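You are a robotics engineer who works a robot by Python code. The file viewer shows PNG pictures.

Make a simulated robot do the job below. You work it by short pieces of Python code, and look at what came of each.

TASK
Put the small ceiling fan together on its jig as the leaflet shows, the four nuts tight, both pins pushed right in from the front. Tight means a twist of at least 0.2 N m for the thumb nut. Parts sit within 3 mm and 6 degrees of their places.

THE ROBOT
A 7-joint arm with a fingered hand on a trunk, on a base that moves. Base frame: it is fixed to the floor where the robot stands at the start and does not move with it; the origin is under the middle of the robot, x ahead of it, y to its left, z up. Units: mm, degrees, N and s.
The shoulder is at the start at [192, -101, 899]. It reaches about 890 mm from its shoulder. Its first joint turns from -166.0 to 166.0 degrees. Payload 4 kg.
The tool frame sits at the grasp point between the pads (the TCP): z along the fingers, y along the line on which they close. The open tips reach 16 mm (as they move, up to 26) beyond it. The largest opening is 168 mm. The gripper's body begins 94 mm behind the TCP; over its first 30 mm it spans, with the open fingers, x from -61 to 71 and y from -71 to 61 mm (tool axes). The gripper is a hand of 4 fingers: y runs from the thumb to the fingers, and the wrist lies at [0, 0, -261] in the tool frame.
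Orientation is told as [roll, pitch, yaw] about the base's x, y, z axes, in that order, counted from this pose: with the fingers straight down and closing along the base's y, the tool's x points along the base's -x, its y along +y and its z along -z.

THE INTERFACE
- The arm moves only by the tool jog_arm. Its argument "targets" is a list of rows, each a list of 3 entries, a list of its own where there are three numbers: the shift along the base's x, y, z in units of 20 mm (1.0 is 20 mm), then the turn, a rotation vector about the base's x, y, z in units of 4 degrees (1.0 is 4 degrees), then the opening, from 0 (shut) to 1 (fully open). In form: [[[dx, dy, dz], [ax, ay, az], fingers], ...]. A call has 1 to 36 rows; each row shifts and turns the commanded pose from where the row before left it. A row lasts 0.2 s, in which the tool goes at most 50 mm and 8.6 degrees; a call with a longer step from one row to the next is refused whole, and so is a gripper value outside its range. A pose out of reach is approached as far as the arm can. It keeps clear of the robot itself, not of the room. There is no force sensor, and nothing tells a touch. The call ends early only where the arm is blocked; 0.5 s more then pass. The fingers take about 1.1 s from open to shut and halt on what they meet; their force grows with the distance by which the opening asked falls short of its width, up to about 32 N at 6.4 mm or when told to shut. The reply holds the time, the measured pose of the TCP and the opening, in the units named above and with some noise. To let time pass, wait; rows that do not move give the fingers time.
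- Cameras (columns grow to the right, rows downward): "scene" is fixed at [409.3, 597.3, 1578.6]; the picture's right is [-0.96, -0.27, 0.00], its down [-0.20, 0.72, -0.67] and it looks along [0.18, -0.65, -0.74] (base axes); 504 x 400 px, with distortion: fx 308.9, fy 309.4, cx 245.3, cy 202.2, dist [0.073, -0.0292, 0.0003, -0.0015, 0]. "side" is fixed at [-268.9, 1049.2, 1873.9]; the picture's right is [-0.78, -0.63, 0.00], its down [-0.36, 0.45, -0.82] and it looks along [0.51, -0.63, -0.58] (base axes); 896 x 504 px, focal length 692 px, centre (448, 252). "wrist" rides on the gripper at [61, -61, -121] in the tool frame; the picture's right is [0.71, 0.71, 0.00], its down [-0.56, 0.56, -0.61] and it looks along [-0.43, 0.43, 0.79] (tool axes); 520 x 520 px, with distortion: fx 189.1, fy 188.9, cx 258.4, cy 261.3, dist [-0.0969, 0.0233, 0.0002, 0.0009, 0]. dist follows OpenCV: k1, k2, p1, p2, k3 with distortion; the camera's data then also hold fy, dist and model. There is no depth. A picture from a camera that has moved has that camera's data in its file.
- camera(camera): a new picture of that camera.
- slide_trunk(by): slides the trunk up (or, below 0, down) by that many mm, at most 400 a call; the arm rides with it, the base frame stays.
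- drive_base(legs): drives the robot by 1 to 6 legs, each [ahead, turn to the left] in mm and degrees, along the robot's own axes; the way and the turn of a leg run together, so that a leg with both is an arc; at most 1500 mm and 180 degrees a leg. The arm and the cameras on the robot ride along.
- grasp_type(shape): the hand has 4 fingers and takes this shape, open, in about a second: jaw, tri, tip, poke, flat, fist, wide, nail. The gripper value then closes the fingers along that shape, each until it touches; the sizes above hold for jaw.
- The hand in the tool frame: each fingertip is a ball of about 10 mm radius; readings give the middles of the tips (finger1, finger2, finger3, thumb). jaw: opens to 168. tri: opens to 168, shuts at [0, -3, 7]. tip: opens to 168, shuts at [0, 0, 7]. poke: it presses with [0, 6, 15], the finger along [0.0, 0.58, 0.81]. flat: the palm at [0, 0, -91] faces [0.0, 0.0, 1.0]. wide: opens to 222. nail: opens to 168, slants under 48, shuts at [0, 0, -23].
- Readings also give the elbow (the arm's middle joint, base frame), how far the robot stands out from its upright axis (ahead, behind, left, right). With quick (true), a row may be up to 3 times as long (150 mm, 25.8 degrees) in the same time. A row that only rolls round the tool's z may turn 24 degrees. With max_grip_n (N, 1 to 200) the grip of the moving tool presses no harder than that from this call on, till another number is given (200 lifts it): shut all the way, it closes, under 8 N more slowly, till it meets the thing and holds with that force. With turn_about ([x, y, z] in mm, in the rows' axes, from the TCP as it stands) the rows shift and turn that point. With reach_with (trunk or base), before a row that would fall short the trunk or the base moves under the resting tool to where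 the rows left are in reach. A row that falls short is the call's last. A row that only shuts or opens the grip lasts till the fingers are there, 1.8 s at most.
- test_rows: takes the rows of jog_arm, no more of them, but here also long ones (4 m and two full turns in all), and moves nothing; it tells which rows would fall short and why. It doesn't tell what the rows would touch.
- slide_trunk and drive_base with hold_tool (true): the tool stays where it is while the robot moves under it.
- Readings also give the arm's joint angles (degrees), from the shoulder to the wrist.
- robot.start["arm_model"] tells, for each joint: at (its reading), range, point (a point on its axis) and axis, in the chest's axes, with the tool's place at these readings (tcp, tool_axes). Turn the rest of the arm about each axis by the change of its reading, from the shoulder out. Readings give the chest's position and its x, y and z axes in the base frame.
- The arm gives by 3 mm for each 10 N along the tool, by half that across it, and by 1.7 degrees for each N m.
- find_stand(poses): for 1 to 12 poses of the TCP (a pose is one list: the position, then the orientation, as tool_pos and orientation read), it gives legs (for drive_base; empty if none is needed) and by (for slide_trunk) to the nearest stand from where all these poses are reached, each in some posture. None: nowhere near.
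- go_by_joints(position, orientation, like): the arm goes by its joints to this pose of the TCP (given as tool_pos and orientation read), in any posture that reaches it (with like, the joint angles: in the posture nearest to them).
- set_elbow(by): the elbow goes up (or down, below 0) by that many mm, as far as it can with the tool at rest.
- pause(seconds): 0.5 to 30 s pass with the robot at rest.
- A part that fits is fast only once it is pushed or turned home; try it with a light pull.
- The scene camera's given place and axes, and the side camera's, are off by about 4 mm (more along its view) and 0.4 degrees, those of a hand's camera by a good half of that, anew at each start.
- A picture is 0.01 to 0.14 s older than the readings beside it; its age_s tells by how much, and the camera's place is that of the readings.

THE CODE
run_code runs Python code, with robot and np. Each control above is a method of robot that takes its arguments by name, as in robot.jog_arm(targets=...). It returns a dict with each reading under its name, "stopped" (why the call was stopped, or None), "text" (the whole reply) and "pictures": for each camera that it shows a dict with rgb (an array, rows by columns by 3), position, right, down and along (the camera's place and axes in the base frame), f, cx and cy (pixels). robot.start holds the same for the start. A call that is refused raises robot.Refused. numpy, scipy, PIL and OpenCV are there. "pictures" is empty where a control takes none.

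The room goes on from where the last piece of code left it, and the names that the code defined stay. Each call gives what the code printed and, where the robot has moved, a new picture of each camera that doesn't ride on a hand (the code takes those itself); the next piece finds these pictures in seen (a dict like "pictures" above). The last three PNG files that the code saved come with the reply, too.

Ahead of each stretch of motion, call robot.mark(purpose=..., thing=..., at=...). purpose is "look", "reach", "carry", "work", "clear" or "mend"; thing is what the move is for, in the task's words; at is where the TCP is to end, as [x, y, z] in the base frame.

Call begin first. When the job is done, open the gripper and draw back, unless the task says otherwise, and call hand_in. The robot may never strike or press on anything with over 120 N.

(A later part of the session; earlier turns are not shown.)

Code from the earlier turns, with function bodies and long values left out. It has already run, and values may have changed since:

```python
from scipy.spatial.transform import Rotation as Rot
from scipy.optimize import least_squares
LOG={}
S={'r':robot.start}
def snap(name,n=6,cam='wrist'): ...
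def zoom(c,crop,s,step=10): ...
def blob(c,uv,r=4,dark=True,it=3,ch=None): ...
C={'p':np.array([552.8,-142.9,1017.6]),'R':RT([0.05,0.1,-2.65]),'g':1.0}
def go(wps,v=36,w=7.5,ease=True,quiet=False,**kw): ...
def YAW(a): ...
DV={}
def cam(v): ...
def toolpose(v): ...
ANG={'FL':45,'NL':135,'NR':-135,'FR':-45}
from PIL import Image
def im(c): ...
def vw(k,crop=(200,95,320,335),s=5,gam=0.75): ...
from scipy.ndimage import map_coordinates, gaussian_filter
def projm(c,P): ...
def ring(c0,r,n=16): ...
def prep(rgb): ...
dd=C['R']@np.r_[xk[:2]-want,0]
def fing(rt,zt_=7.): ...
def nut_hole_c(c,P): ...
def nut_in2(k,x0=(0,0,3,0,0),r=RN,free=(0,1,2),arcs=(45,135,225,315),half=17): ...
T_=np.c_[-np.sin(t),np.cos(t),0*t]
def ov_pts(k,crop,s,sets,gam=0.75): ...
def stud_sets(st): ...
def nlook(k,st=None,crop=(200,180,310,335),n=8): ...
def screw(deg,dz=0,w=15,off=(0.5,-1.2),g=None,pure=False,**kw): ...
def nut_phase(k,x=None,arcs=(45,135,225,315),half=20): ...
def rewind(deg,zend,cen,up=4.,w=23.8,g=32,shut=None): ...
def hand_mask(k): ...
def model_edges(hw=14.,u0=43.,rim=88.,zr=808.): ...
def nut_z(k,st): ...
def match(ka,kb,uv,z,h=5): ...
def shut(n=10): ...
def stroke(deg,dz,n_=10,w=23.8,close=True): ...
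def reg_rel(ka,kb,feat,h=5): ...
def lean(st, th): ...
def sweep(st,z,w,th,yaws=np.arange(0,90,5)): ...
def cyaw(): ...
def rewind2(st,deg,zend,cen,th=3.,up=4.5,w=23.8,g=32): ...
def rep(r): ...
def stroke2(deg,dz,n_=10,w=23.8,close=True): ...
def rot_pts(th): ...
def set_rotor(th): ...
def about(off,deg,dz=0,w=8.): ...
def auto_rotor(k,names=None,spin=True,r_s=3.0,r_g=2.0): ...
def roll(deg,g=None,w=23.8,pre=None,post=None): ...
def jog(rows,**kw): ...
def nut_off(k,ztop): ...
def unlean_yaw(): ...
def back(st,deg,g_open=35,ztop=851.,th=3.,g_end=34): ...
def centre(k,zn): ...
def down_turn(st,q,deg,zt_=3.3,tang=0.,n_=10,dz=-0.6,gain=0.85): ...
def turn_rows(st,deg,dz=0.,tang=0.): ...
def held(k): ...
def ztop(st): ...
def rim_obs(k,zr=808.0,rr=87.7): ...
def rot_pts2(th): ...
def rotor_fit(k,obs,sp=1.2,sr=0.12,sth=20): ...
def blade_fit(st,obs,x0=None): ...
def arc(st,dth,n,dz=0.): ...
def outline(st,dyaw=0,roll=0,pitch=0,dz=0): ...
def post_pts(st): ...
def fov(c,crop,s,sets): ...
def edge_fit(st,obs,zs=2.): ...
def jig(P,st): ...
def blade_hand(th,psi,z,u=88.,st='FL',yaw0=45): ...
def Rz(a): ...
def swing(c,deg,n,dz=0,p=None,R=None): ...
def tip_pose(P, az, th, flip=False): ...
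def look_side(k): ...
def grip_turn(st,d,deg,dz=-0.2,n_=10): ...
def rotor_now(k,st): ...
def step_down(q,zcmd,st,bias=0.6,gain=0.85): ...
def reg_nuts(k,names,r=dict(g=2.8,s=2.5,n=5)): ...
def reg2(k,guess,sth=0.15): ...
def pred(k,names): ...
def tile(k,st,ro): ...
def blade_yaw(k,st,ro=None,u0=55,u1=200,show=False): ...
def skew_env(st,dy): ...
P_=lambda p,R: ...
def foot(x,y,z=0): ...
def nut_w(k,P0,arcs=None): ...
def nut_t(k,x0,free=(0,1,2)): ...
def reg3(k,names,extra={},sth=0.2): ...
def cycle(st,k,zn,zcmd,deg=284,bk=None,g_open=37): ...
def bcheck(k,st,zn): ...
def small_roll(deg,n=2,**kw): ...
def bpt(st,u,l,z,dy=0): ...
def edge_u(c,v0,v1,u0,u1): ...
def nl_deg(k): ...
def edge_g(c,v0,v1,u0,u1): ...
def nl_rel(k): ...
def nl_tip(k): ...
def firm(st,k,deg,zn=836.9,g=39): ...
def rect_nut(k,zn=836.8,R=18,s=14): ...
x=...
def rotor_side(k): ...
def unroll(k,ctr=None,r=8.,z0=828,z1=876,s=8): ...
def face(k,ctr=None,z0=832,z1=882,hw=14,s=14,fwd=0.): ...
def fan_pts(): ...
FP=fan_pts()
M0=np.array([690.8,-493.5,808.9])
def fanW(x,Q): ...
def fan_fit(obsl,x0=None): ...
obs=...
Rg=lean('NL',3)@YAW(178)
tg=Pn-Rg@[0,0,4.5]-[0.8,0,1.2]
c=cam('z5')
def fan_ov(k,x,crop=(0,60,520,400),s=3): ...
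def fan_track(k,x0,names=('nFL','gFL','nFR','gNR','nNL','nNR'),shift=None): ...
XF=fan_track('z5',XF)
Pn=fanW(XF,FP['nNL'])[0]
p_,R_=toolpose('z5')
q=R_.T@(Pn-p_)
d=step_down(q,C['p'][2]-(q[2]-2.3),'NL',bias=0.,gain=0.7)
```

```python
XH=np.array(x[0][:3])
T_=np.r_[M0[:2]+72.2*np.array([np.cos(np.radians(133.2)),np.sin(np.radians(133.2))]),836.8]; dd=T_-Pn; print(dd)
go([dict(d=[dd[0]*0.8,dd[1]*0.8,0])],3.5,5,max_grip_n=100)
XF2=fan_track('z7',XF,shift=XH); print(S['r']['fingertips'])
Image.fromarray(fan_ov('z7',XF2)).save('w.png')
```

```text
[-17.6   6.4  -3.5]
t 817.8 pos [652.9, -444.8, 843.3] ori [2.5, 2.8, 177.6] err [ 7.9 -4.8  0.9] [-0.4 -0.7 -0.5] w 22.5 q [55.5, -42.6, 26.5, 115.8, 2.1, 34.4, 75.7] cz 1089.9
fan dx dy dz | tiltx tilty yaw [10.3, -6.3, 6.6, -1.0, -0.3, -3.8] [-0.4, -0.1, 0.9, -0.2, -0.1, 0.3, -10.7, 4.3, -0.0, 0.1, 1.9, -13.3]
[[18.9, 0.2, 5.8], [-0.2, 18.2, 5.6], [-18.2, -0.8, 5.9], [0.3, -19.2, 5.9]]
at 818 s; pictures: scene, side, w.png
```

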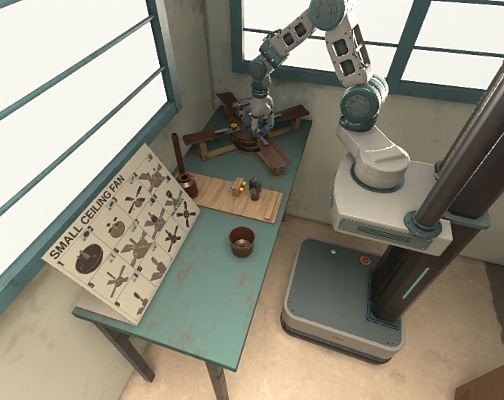

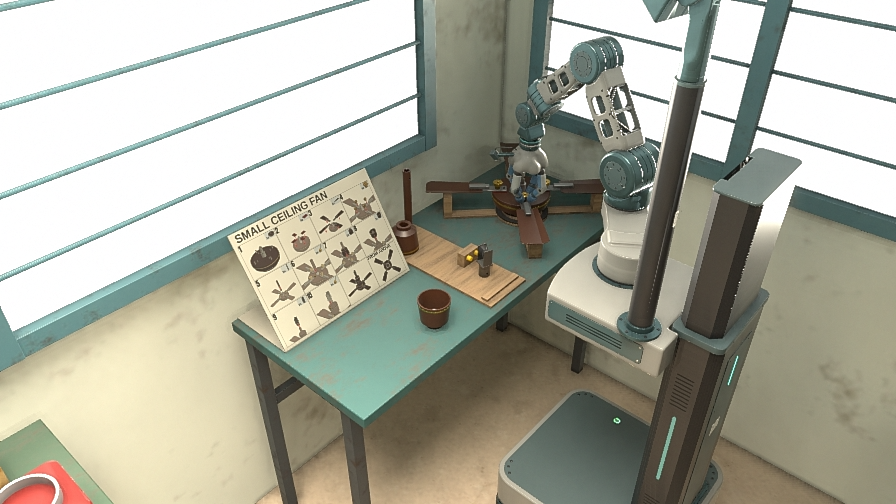

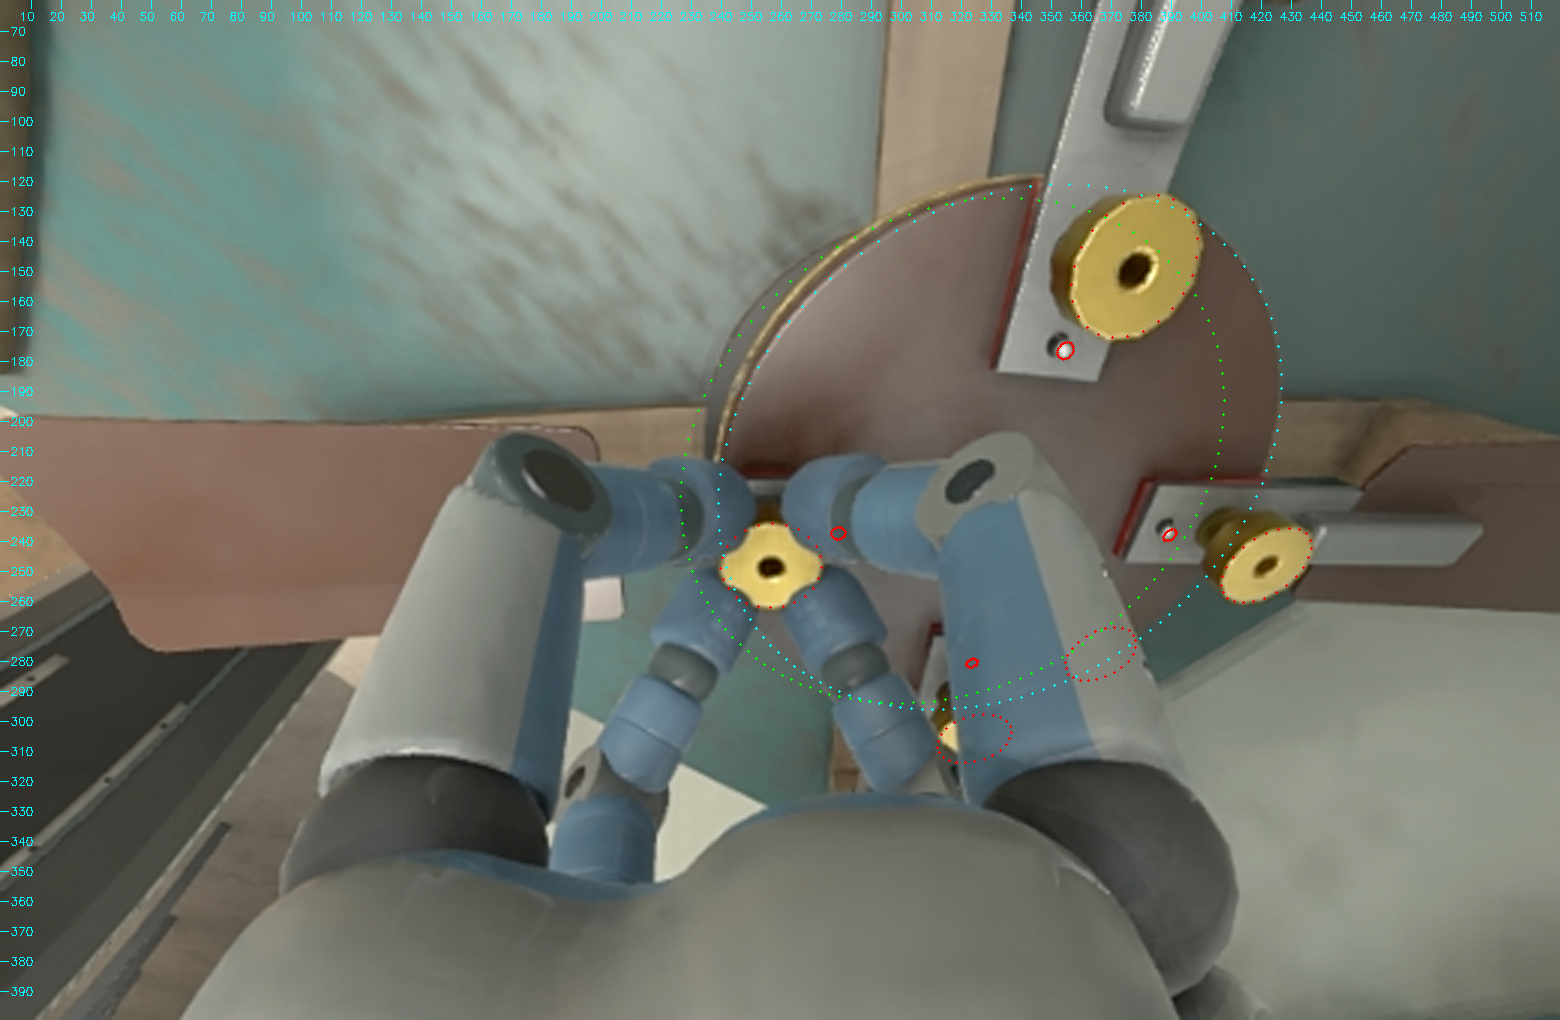

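```python
NM=('nFL','gFL','nFR','gFR','nNL')
go([dict(d=[-8,4.6,0])],3,5,max_grip_n=100)
XF3=fan_track('z8',XF2,names=NM,shift=XH); print(S['r']['fingertips'])
Image.fromarray(fan_ov('z8',XF3,(180,80,500,340),4)).save('w.png')
```

```text
t 819.1 pos [639.7, -437.6, 840.3] ori [2.1, 2.1, 177.7] err [ 2.7 -2.2 -2.1] [ 0.1 -0.  -0.3] w 22.8 q [55.9, -43.6, 25.2, 118.7, 2.0, 33.4, 76.1] cz 1089.7
fan dx dy dz | tiltx tilty yaw [-2.1, 0.4, 0.5, -0.1, 0.4, -2.0] [-0.3, -0.1, 0.6, 0.2, -0.8, -0.4, 1.1, 0.3, -0.3, 0.1]
[[18.9, 0.2, 5.8], [-0.2, 18.2, 5.6], [-18.2, -0.8, 5.9], [-0.7, -18.6, 4.3]]
at 819 s; pictures: scene, side, w.png
```

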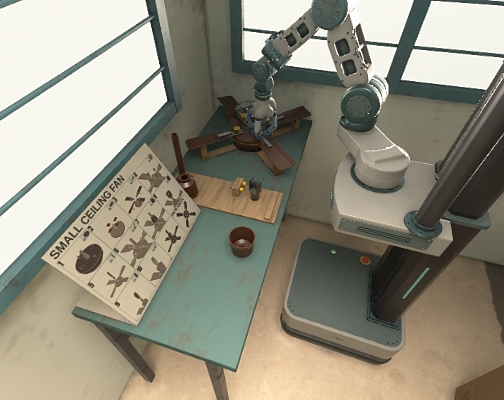

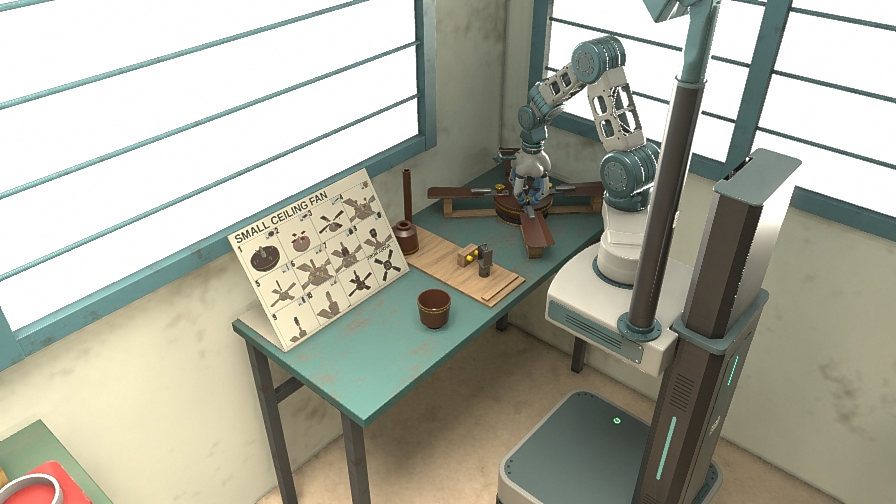

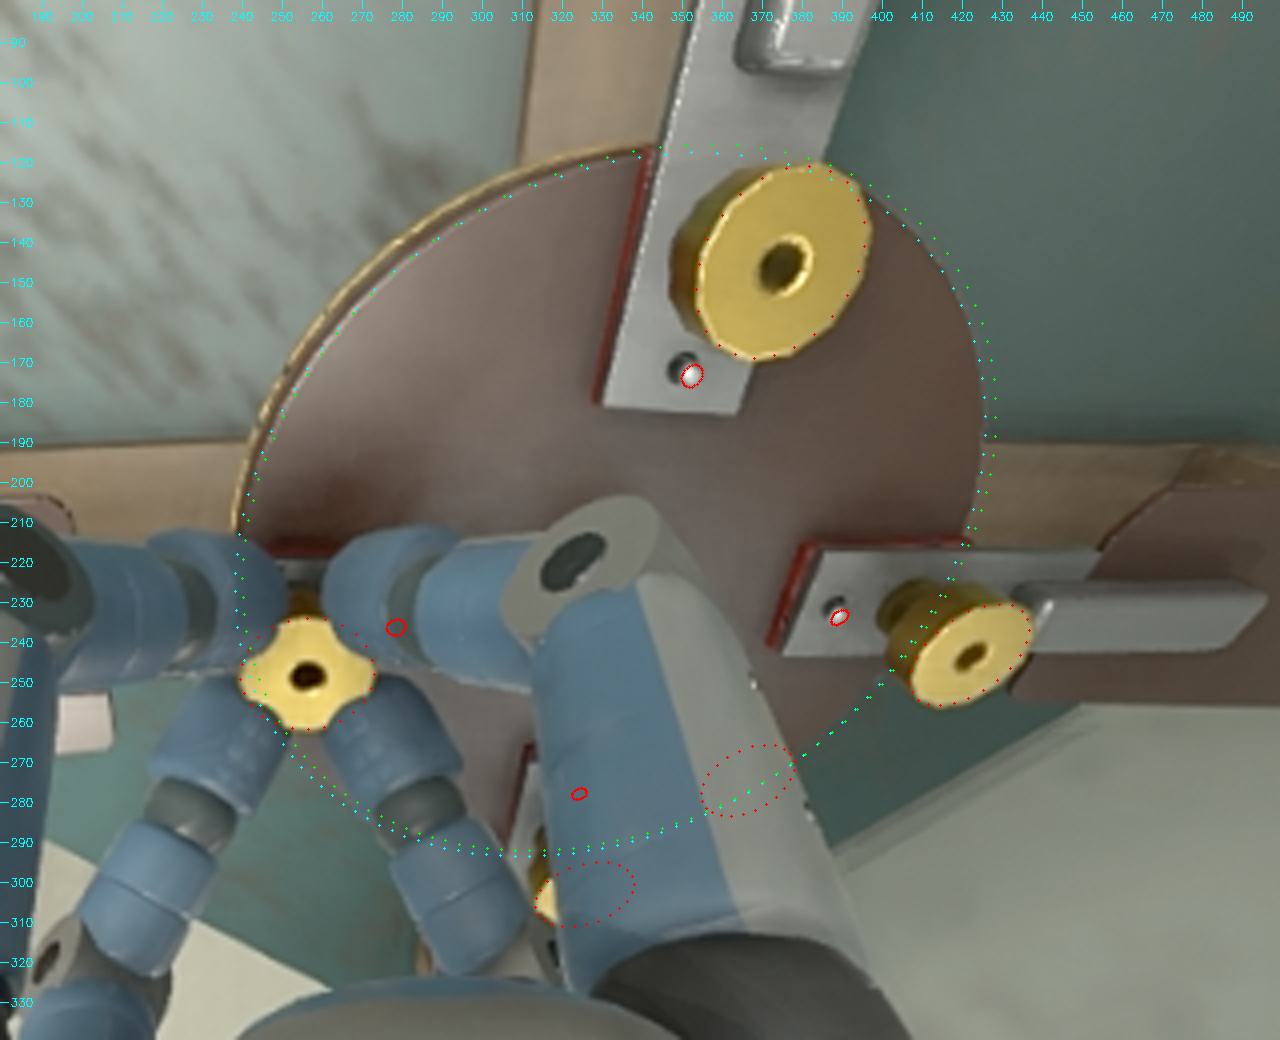

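```python
snap('sd31',n=12,cam='side'); snap('sc31',n=12,cam='scene')
def rim_fit(k,arcs,r=88.5,z=797.):
    c=LOG[k]; img=prep(c['rgb']); t=np.radians(np.concatenate([np.arange(a,b,2.) for a,b in arcs])); P=np.c_[r*np.cos(t),r*np.sin(t),0*t+z]+np.r_[M0[:2],0]
    g=c['rgb'].astype(float); y=(g[...,0]+g[...,1])/2-g[...,2]; uv=projm(c,P); s=np.arange(-7,7.01,0.1); uo=projm(c,P+np.c_[np.cos(t),np.sin(t),0*t]); nr=uo-uv; nr/=np.linalg.norm(nr,axis=1)[:,None]
    pr=map_coordinates(y,[uv[:,1:2]+nr[:,1:2]*s,uv[:,0:1]+nr[:,0:1]*s],order=3); out=[]
    for a,b in arcs:
        m=(np.degrees(t)>=a)&(np.degrees(t)<b); p=pr[m].mean(0); i=p.argmax(); w=np.clip(p[max(i-12,0):i+13]-p[i]*0.7,0,None); out.append(round(float((s[max(i-12,0):i+13]*w).sum()/w.sum()),2))
    return out
for k in ('sd13','sd14','sd30','sd31'): print(k,rim_fit(k,[(50,70),(70,95),(165,185),(185,205)]))
for k in ('sc13','sc30','sc31'): print(k,rim_fit(k,[(50,70),(70,95),(95,110)]))
Image.fromarray(np.vstack([zoom(LOG[k],(485,175,565,232),15) for k in ('sd13','sd31')])).save('w.png')
```

```text
sd13 [-2.05, -2.6, -3.12, -2.24]
sd14 [-1.63, -2.4, 0.24, 6.45]
sd30 [-4.91, -6.29, -6.68, -6.73]
sd31 [-1.81, -2.2, -2.91, -2.23]
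sc13 [-0.53, 1.09, 1.6]
sc30 [-0.22, -0.72, -1.1]
sc31 [-0.34, 1.38, 1.7]
at 819 s; pictures: w.png
```

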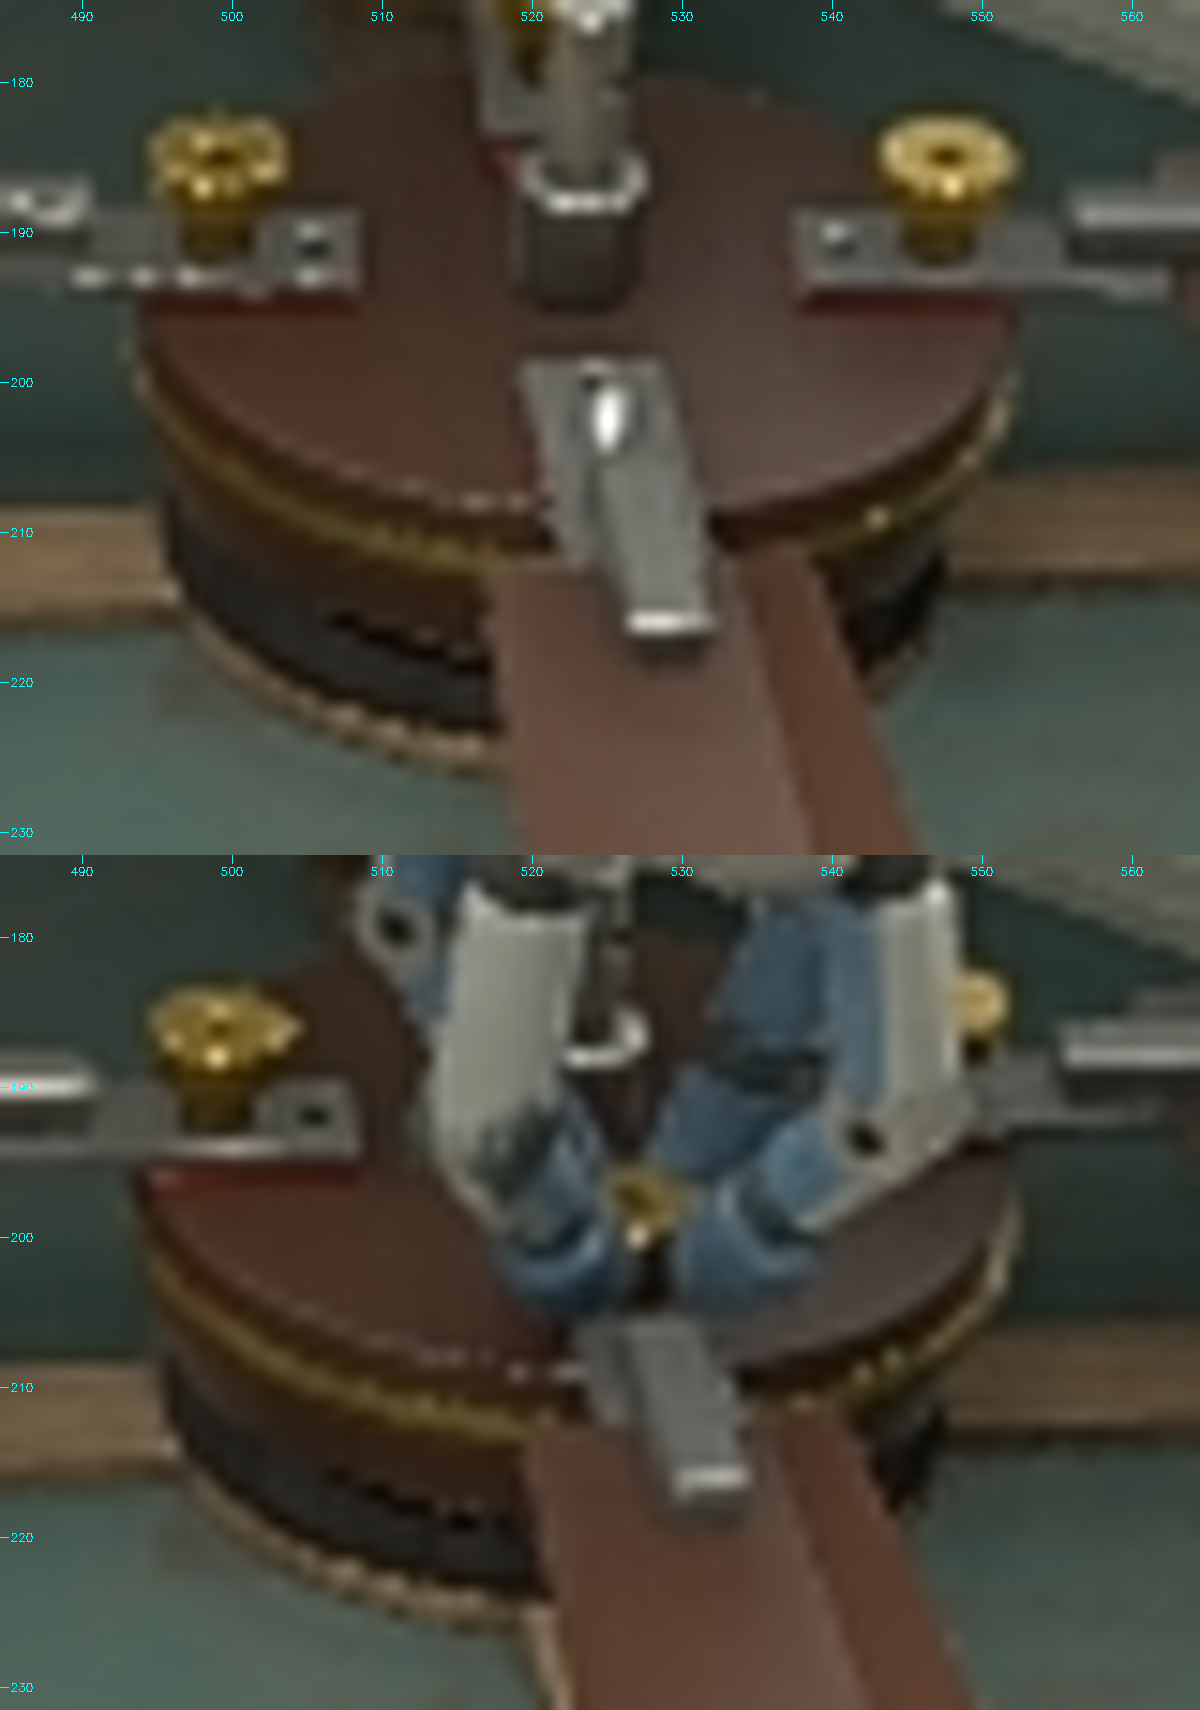

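```python
set_rotor(-2.0); skew_env('FL',-3.3)
robot.mark(purpose='work',thing='thumb nut',at=[640,-438,840])
go([dict(d=[2.2,-1.8,-2.8],n=1)],5,5,max_grip_n=100); x,p0=held('z9')
e1=small_roll(-14,n=3,max_grip_n=100); x,p1=held('za')
C['g']=41/168.; e2=jog([[[0,0,0],[0,0,0],C['g']]])
XF4=fan_track('zb',XF3,names=('nFL','gFL','nFR','nNL'),shift=XH); q,ph=centre('zb',836.8)
print('springback',e1-e2,rect_nut('zb')[1:],rect_nut('z5',840.3)[1:],bcheck('zb','NL',836.8))
```

```text
t 819.8 pos [639.9, -437.7, 840.1] ori [2.0, 1.9, 177.8] err [ 0.7 -0.5  0.5] [ 0.2  0.2 -0.2] w 22.8 q [55.8, -43.2, 25.7, 118.2, 1.8, 33.7, 76.0] cz 1089.0
z9 held ([-0.03, 0.61, 2.81, 0.0, 0.0], [256.14, 248.78], 0.09) phase (13.1, 0.15) tool [ 640.  -439.4  839.6] [[18.9, 0.2, 5.8], [0.2, 18.6, 6.5], [-18.2, -0.8, 5.9], [-0.6, -18.6, 6.2]]
t 820.8 pos [640.8, -439.0, 839.7] ori [1.7, 2.2, 164.7] err [ 1.6 -1.8  0.1] [-0.02, 0.37, 0.66] w 22.4 q [53.9, -40.9, 25.2, 119.1, 2.1, 33.5, 88.6]
za held ([0.41, 0.25, 1.64, 0.0, 0.0], [256.2, 248.96], 0.12) phase (7.9, 0.09) tool [ 640.2 -439.2  841.7] [[18.9, 0.2, 5.8], [0.3, 18.3, 6.5], [-18.2, -0.8, 5.9], [-0.6, -18.3, 5.1]]
t 822.1 pos [640.0, -437.1, 838.9] ori [1.6, 2.5, 163.9] err [ 0.8  0.1 -0.7] [-0.0, 0.05, -0.14] w 41.4 q [53.8, -40.8, 25.1, 119.1, 1.9, 33.3, 89.5]
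fan dx dy dz | tiltx tilty yaw [-1.8, 1.1, 2.7, -0.3, 1.3, -2.5] [-0.8, 0.0, 1.6, -0.6, -0.2, 0.3, 0.1, 0.3]
zb nut in tool [-1.1, 1.7, 4.1] (z by pose 5.3, by size 2.4) world [639.6, -439.8, 838.0] rotor -1.3 phase (3.8, 0.14)
springback 0.7959015934209486 (np.float64(9.1), np.float64(0.11)) (np.float64(12.6), np.float64(0.11)) ((np.float64(1.5), np.float64(-0.0), 2, 26), [2.6, -0.4])
at 822 s; pictures: scene, side
```

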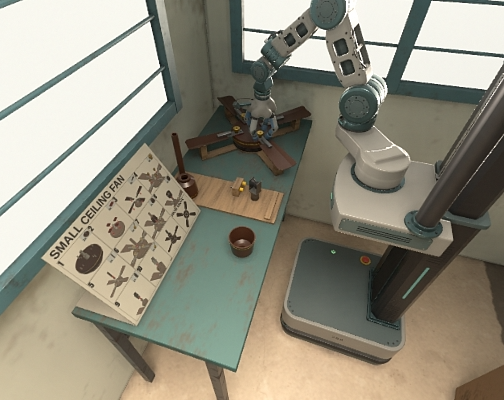

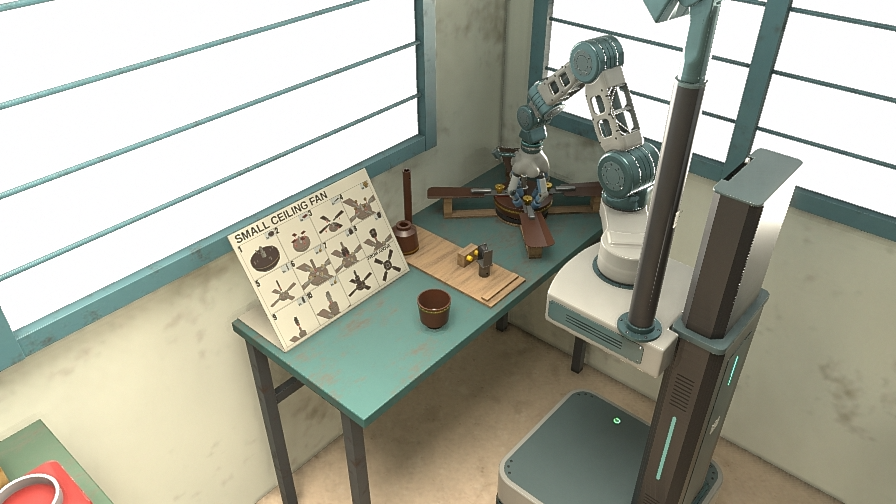

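```python
d=step_down(q,C['p'][2]-(q[2]-2.8),'NL',bias=0.,gain=0.6); C['p']=C['p']+d
ax=-C['R'][:,2]; G=C['g']; C['R']=Rot.from_rotvec(ax*np.radians(13)).as_matrix()@C['R']; C['g']=0.
e0=jog([[(d/40).tolist(),(ax*6.5/4).tolist(),G]]*2+[[[0,0,0],[0,0,0],0.],[[0,0,0],[0,0,0],0.]],max_grip_n=100); held('zc')
e1=small_roll(-14,n=2,max_grip_n=100); x,p1=held('zd')
robot.mark(purpose='clear',thing='thumb nut',at=[641,-438,880])
C['g']=42/168.; e2=jog([[[0,0,0],[0,0,0],C['g']]])
q,ph=centre('ze',836.8); print('loaded',e1,'springback',e1-e2,rect_nut('ze')[1:])
```

```text
step [-0.9, -0.8, -1.3] nut top will be at tool z 2.8
t 824.9 pos [639.1, -437.5, 837.9] ori [1.7, 2.1, 176.4] err [ 0.7  0.6 -0.3] [0.42, 0.0, -0.62] w 21.8 q [55.0, -42.1, 25.5, 118.9, 1.5, 33.1, 77.3]
zc held ([0.19, 1.68, 1.14, 0.0, 0.0], [257.26, 250.67], 0.07) phase (-14.1, 0.16) tool [ 639.1 -438.7  839. ] [[18.2, 0.4, 5.1], [0.6, 19.7, 5.7], [-17.7, 0.8, 5.5], [0.4, -16.9, 4.5]]
t 826.2 pos [639.5, -436.6, 838.5] ori [1.6, 2.4, 163.9] err [1.1 1.5 0.3] [-0.01, 0.19, 0.86] w 22.1 q [55.7, -43.3, 25.5, 118.5, 2.0, 33.6, 90.0]
zd held ([0.79, 0.61, 0.41, 0.0, 0.0], [256.86, 249.86], 0.17) phase (6.6, 0.09) tool [ 640.6 -438.3  838.7] [[18.2, 0.4, 5.1], [0.0, 19.6, 6.0], [-17.7, 0.8, 5.5], [-0.2, -18.2, 5.1]]
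t 828.2 pos [639.8, -436.9, 838.8] ori [1.6, 2.5, 162.8] err [1.4 1.2 0.6] [-0.04, 0.09, -0.24] w 43.7 q [55.5, -43.2, 25.3, 118.6, 2.0, 33.6, 91.1]
ze nut in tool [0.6, 1.8, 3.1] (z by pose 4.2, by size 1.5) world [638.7, -439.7, 837.9] rotor -0.9 phase (4.8, 0.13)
loaded 0.8627004597669549 springback 1.100053950363792 (np.float64(7.9), np.float64(0.12))
at 828 s; pictures: scene, side
```

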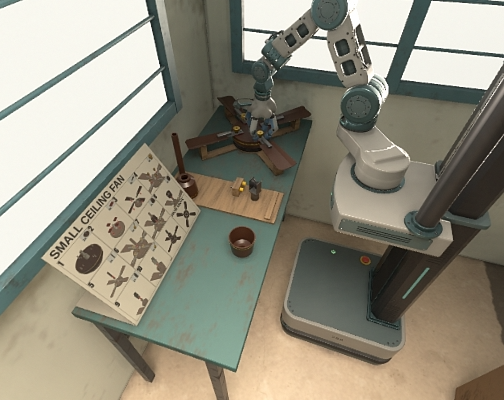

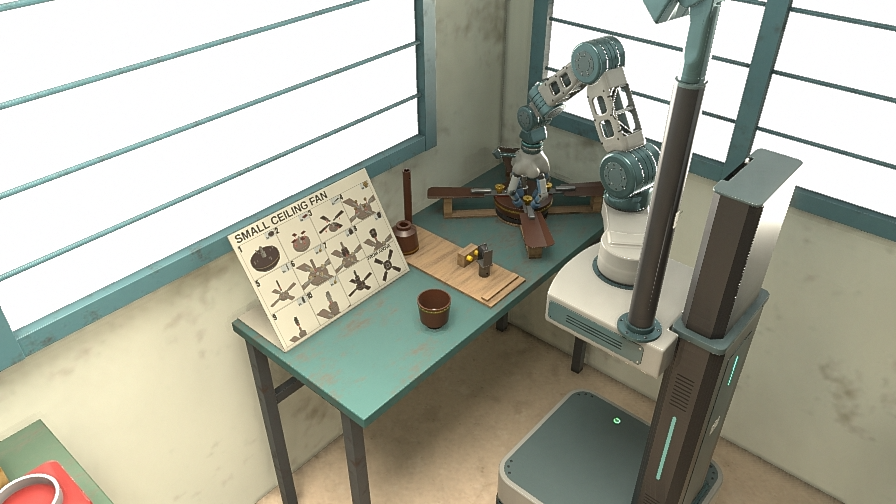

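```python
import inspect
snap('sd32',4,'side'); snap('sc32',4,'scene'); snap('A0',3,'wrist')
from PIL import Image
Image.fromarray(np.clip(LOG['sd32']['rgb'],0,255).astype('uint8')).resize((1792,1008),Image.LANCZOS).save('a.png')
Image.fromarray(np.clip(LOG['sc32']['rgb'],0,255).astype('uint8')).resize((1512,1200),Image.LANCZOS).save('b.png')
Image.fromarray(np.clip(LOG['A0']['rgb'],0,255).astype('uint8')).resize((1040,1040),Image.LANCZOS).save('c.png')
```

```text
at 828 s; pictures: a.png, b.png, c.png
```

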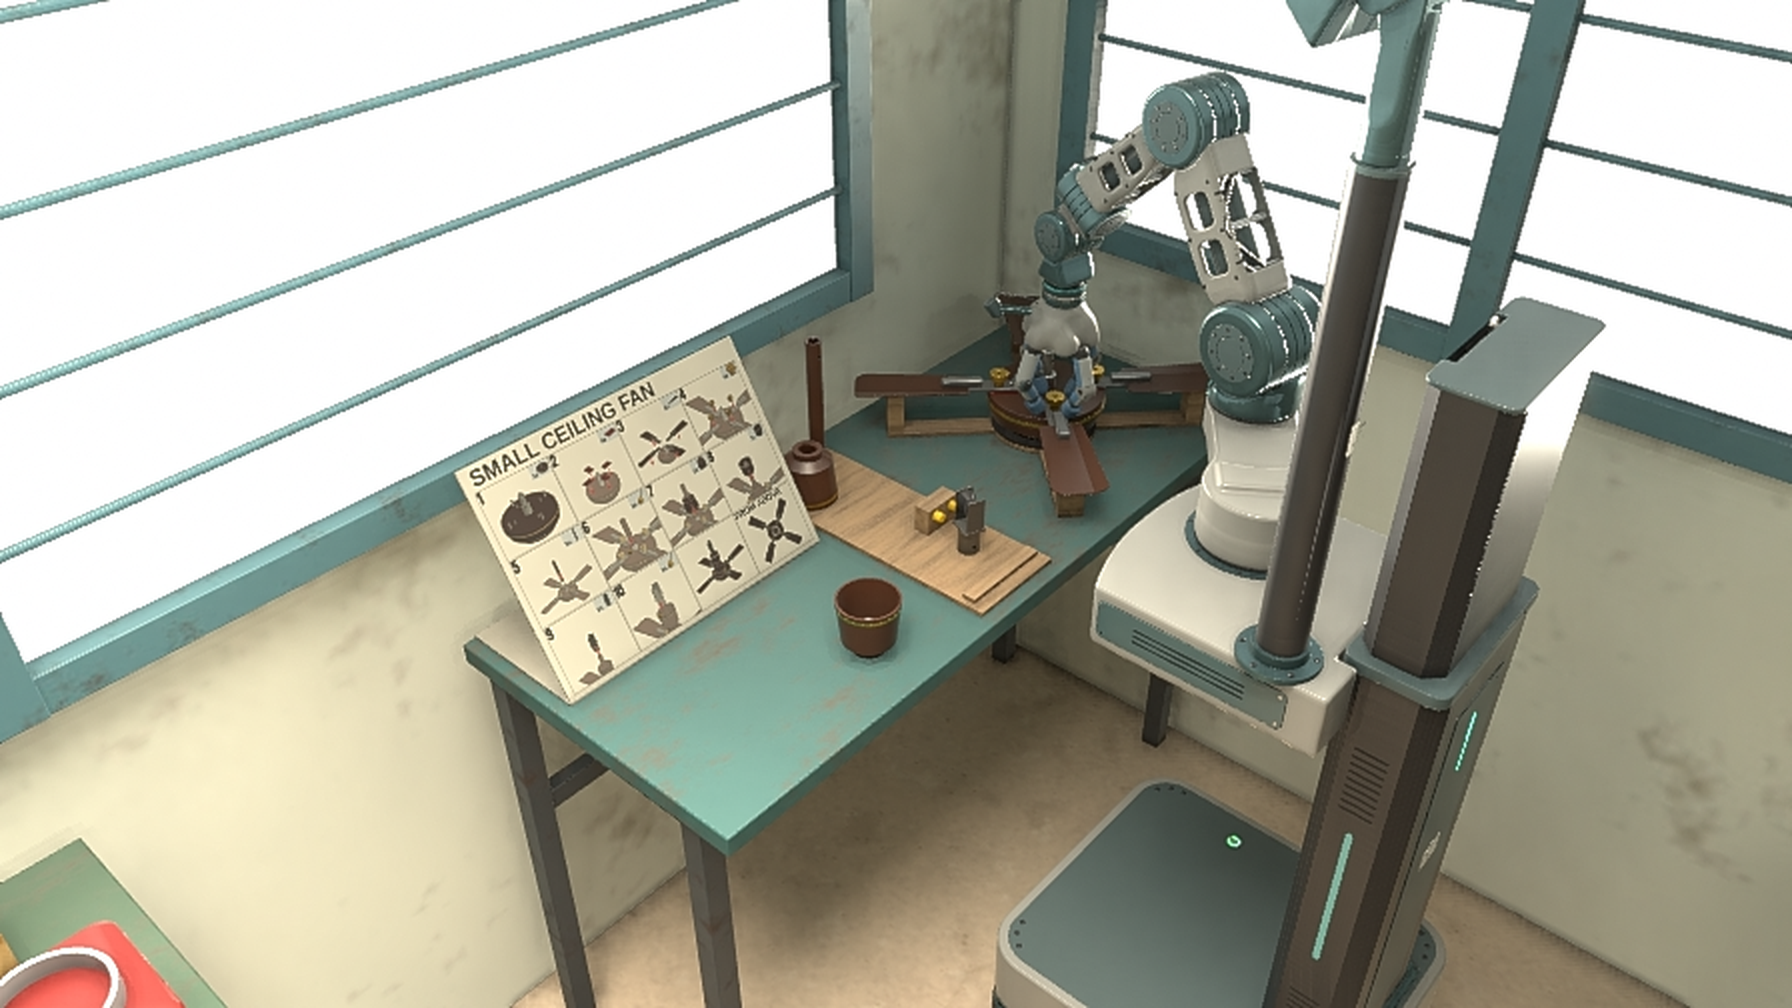

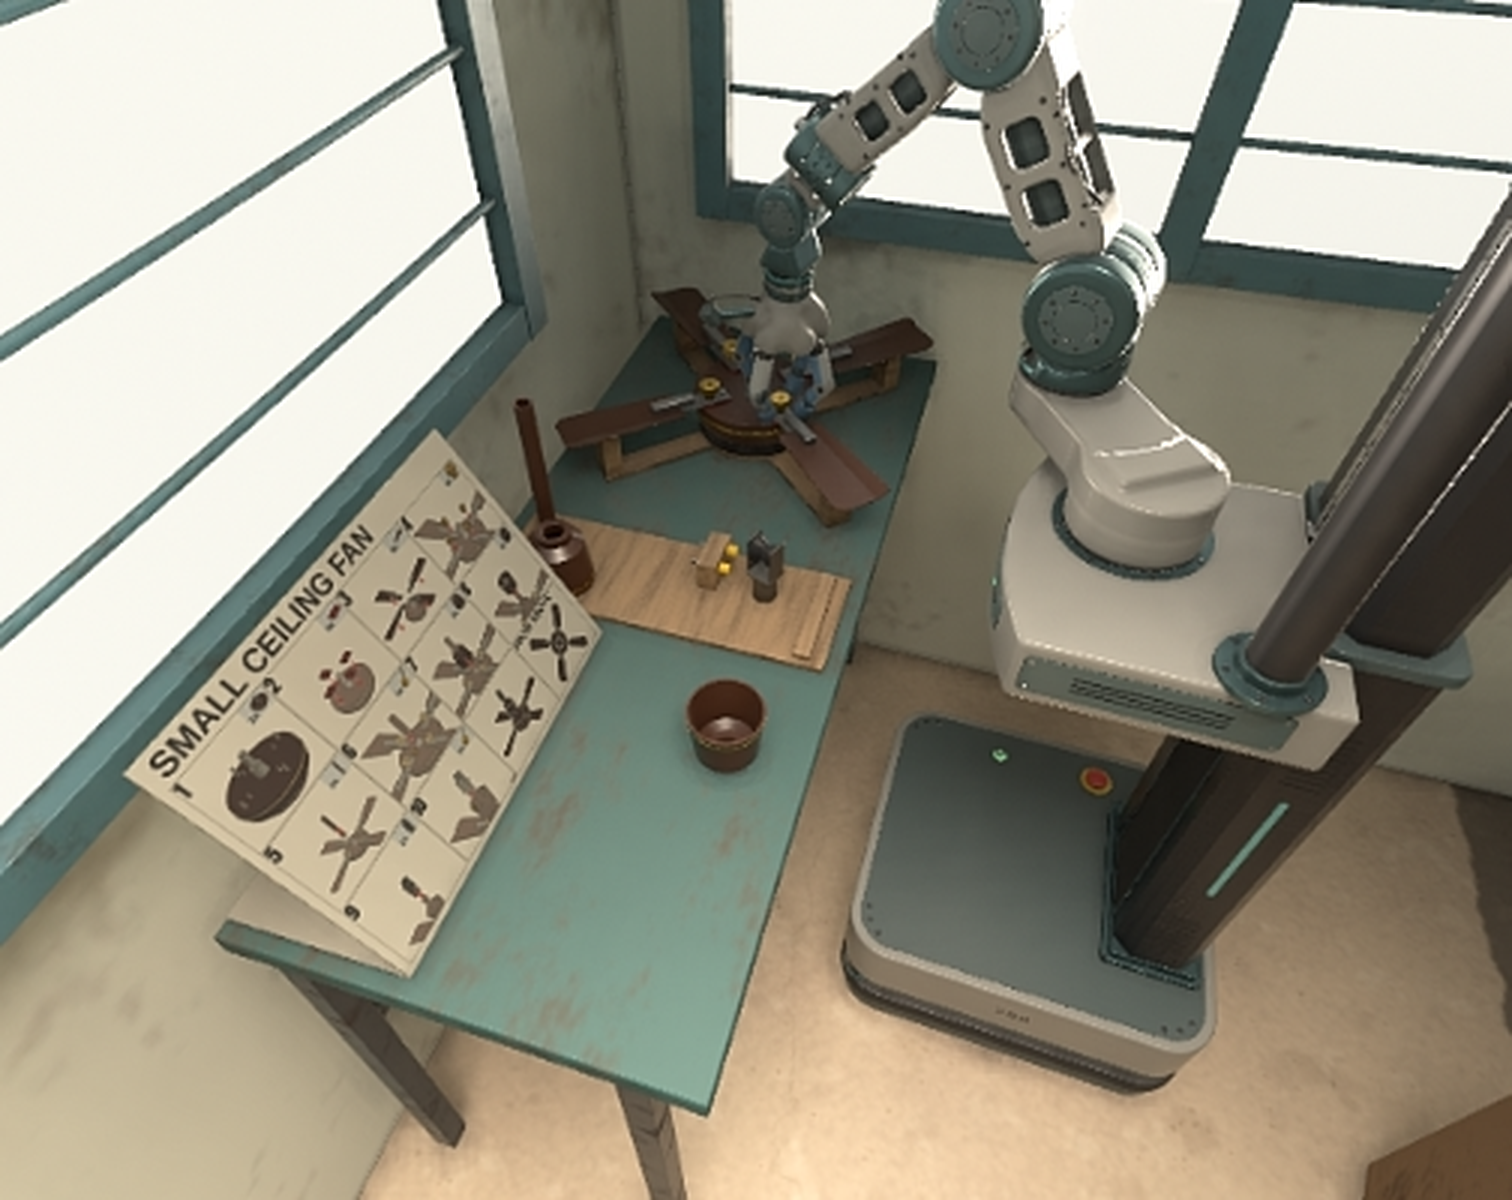

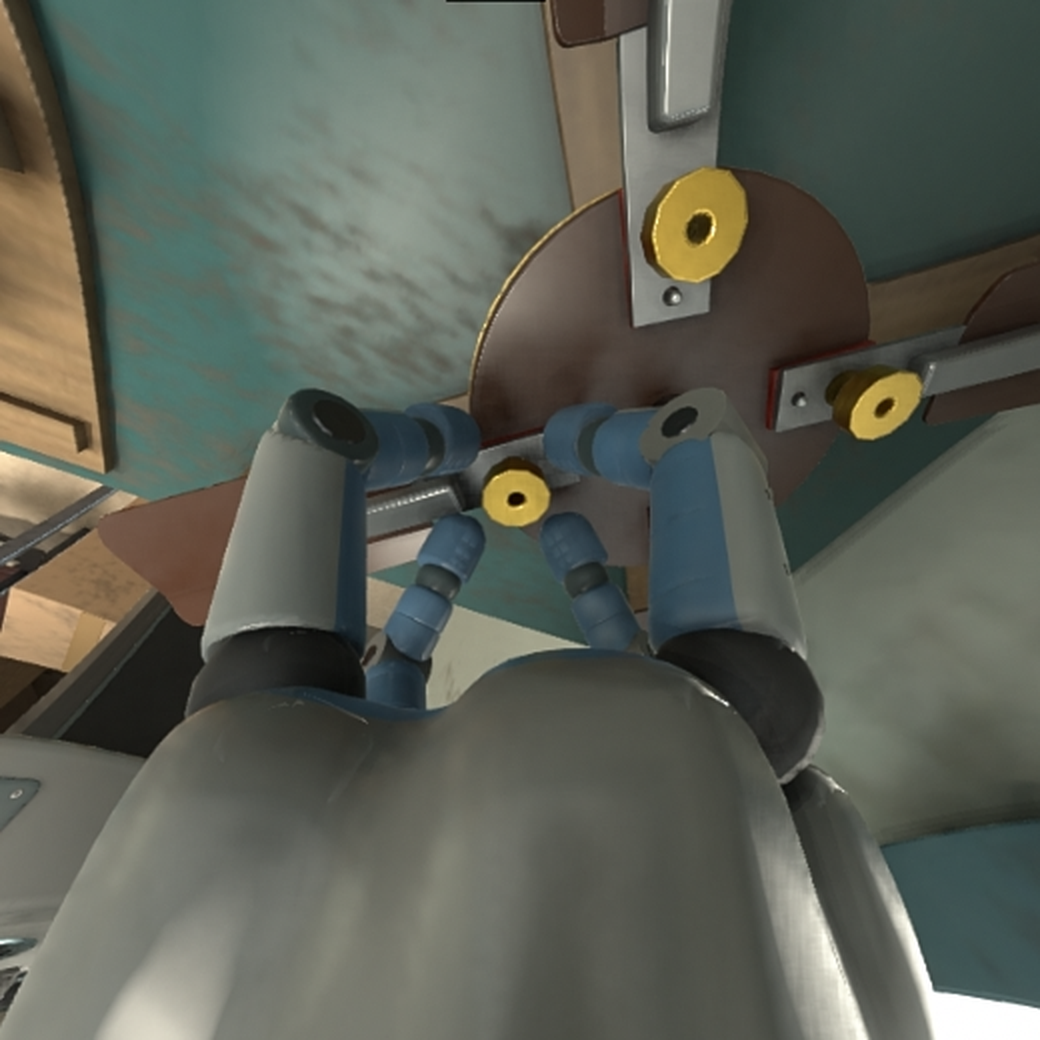

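```python
ROD=np.array([882.,-190.])
out=[]
for k in LOG:
    if k.startswith('sd') or k.startswith('sc'): continue
    try: c=cam(k)
    except Exception as e: continue
    if c['rgb'].shape[0]!=520: continue
    r_=[]
    for z in (770,935):
        P=np.r_[ROD,z]; d=P-c['position']; 
        if d@c['along']<0.35*np.linalg.norm(d): r_.append(None); continue
        uv=projm(c,P)[0]
        if not(5<uv[0]<515 and 5<uv[1]<340): r_.append(None); continue
        r_.append((int(np.linalg.norm(d)),int(np.degrees(np.arctan2(-d[1],-d[0]))),int(np.degrees(np.arcsin(-d[2]/np.linalg.norm(d)))),uv.astype(int).tolist()))
    if any(r_): out.append((min(x[0] for x in r_ if x),k,r_))
for o in sorted(out)[:45]: print(o)
```

```text
(181, 's2', [(181, -166, 39, [424, 233]), None])
(181, 's3', [(181, -166, 39, [424, 233]), None])
(205, 's1', [(205, -167, 46, [396, 217]), None])
(216, 's4', [(216, -173, 46, [385, 230]), None])
(263, 't17', [(263, -130, 46, [490, 74]), None])
(266, 't13', [(266, -127, 45, [504, 61]), None])
(267, 't12', [(267, -126, 45, [514, 45]), None])
(267, 't14', [(267, -130, 44, [489, 98]), None])
(271, 'k4', [(271, -165, 23, [511, 274]), None])
(271, 'k5', [(271, -166, 27, [486, 265]), None])
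(271, 't15', [(271, -133, 44, [475, 133]), None])
(272, 'k3', [(272, -165, 23, [512, 276]), None])
(273, 'o3', [(273, 173, 41, [444, 206]), None])
(276, 't16', [(276, -137, 43, [460, 170]), None])
(278, 'k2', [(278, -164, 26, [494, 262]), None])
(291, 'f2', [(291, -104, 18, [489, 280]), None])
(296, 'f3', [(296, -106, 17, [479, 286]), None])
(300, 'f1', [(300, -104, 22, [471, 263]), None])
(307, 'o1', [(307, -179, 47, [441, 155]), None])
(320, 'q4', [(320, -165, 19, [463, 329]), None])
(322, 'q3', [(322, -165, 19, [461, 330]), None])
(323, 'q5', [(323, -165, 20, [458, 327]), None])
(330, 'q2', [(330, -165, 23, [448, 313]), None])
(346, 'k1', [(346, -166, 43, [408, 222]), None])
(346, 't5', [(346, -93, 31, [160, 312]), None])
(346, 't6', [(346, -92, 31, [159, 311]), None])
(347, 't7', [(347, -93, 29, [159, 308]), None])
(358, 't4', [(358, -93, 33, [164, 304]), None])
(378, 'q6', [(378, -170, 35, [390, 278]), None])
(389, 'q1', [(389, -165, 38, [398, 257]), None])
(394, 's10', [(394, -105, 29, [103, 297]), None])
(396, 's14_0', [(396, -106, 29, [115, 315]), None])
(396, 's14_1', [(396, -105, 29, [118, 318]), None])
(397, 's12', [(397, -106, 29, [116, 314]), None])
(398, 't1', [(398, -105, 29, [119, 317]), None])
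(398, 't2', [(398, -106, 29, [119, 317]), None])
(399, 't3', [(399, -105, 29, [119, 317]), None])
(410, 'y1', [(410, -147, 26, [497, 261]), None])
(414, 'xg', [(414, -121, 29, [8, 242]), None])
(415, 'b5', [(415, -125, 26, [329, 339]), None])
(415, 'xfb', [(415, -121, 29, [7, 240]), None])
(418, 'l6', [(418, -123, 27, [301, 338]), None])
(419, 's8', [(419, -112, 27, [201, 339]), None])
(419, 's9', [(419, -113, 27, [201, 339]), None])
(420, 'xa', [(420, -121, 27, [34, 268]), None])
at 828 s; pictures: none, as the robot has not moved
```

```python
ims=[face(k,ROD,738,830,22,8) for k in ['s2','s1','s4','t17','k4','o3','f2','q4']]
Image.fromarray(np.vstack([np.hstack(ims[:4]),np.hstack(ims[4:])])).save('a.png')
Image.fromarray(np.hstack([vw('s2',(320,130,520,330),4),vw('q6',(320,180,520,380),4)])).save('b.png')
```

```text
at 828 s; pictures: a.png, b.png
```

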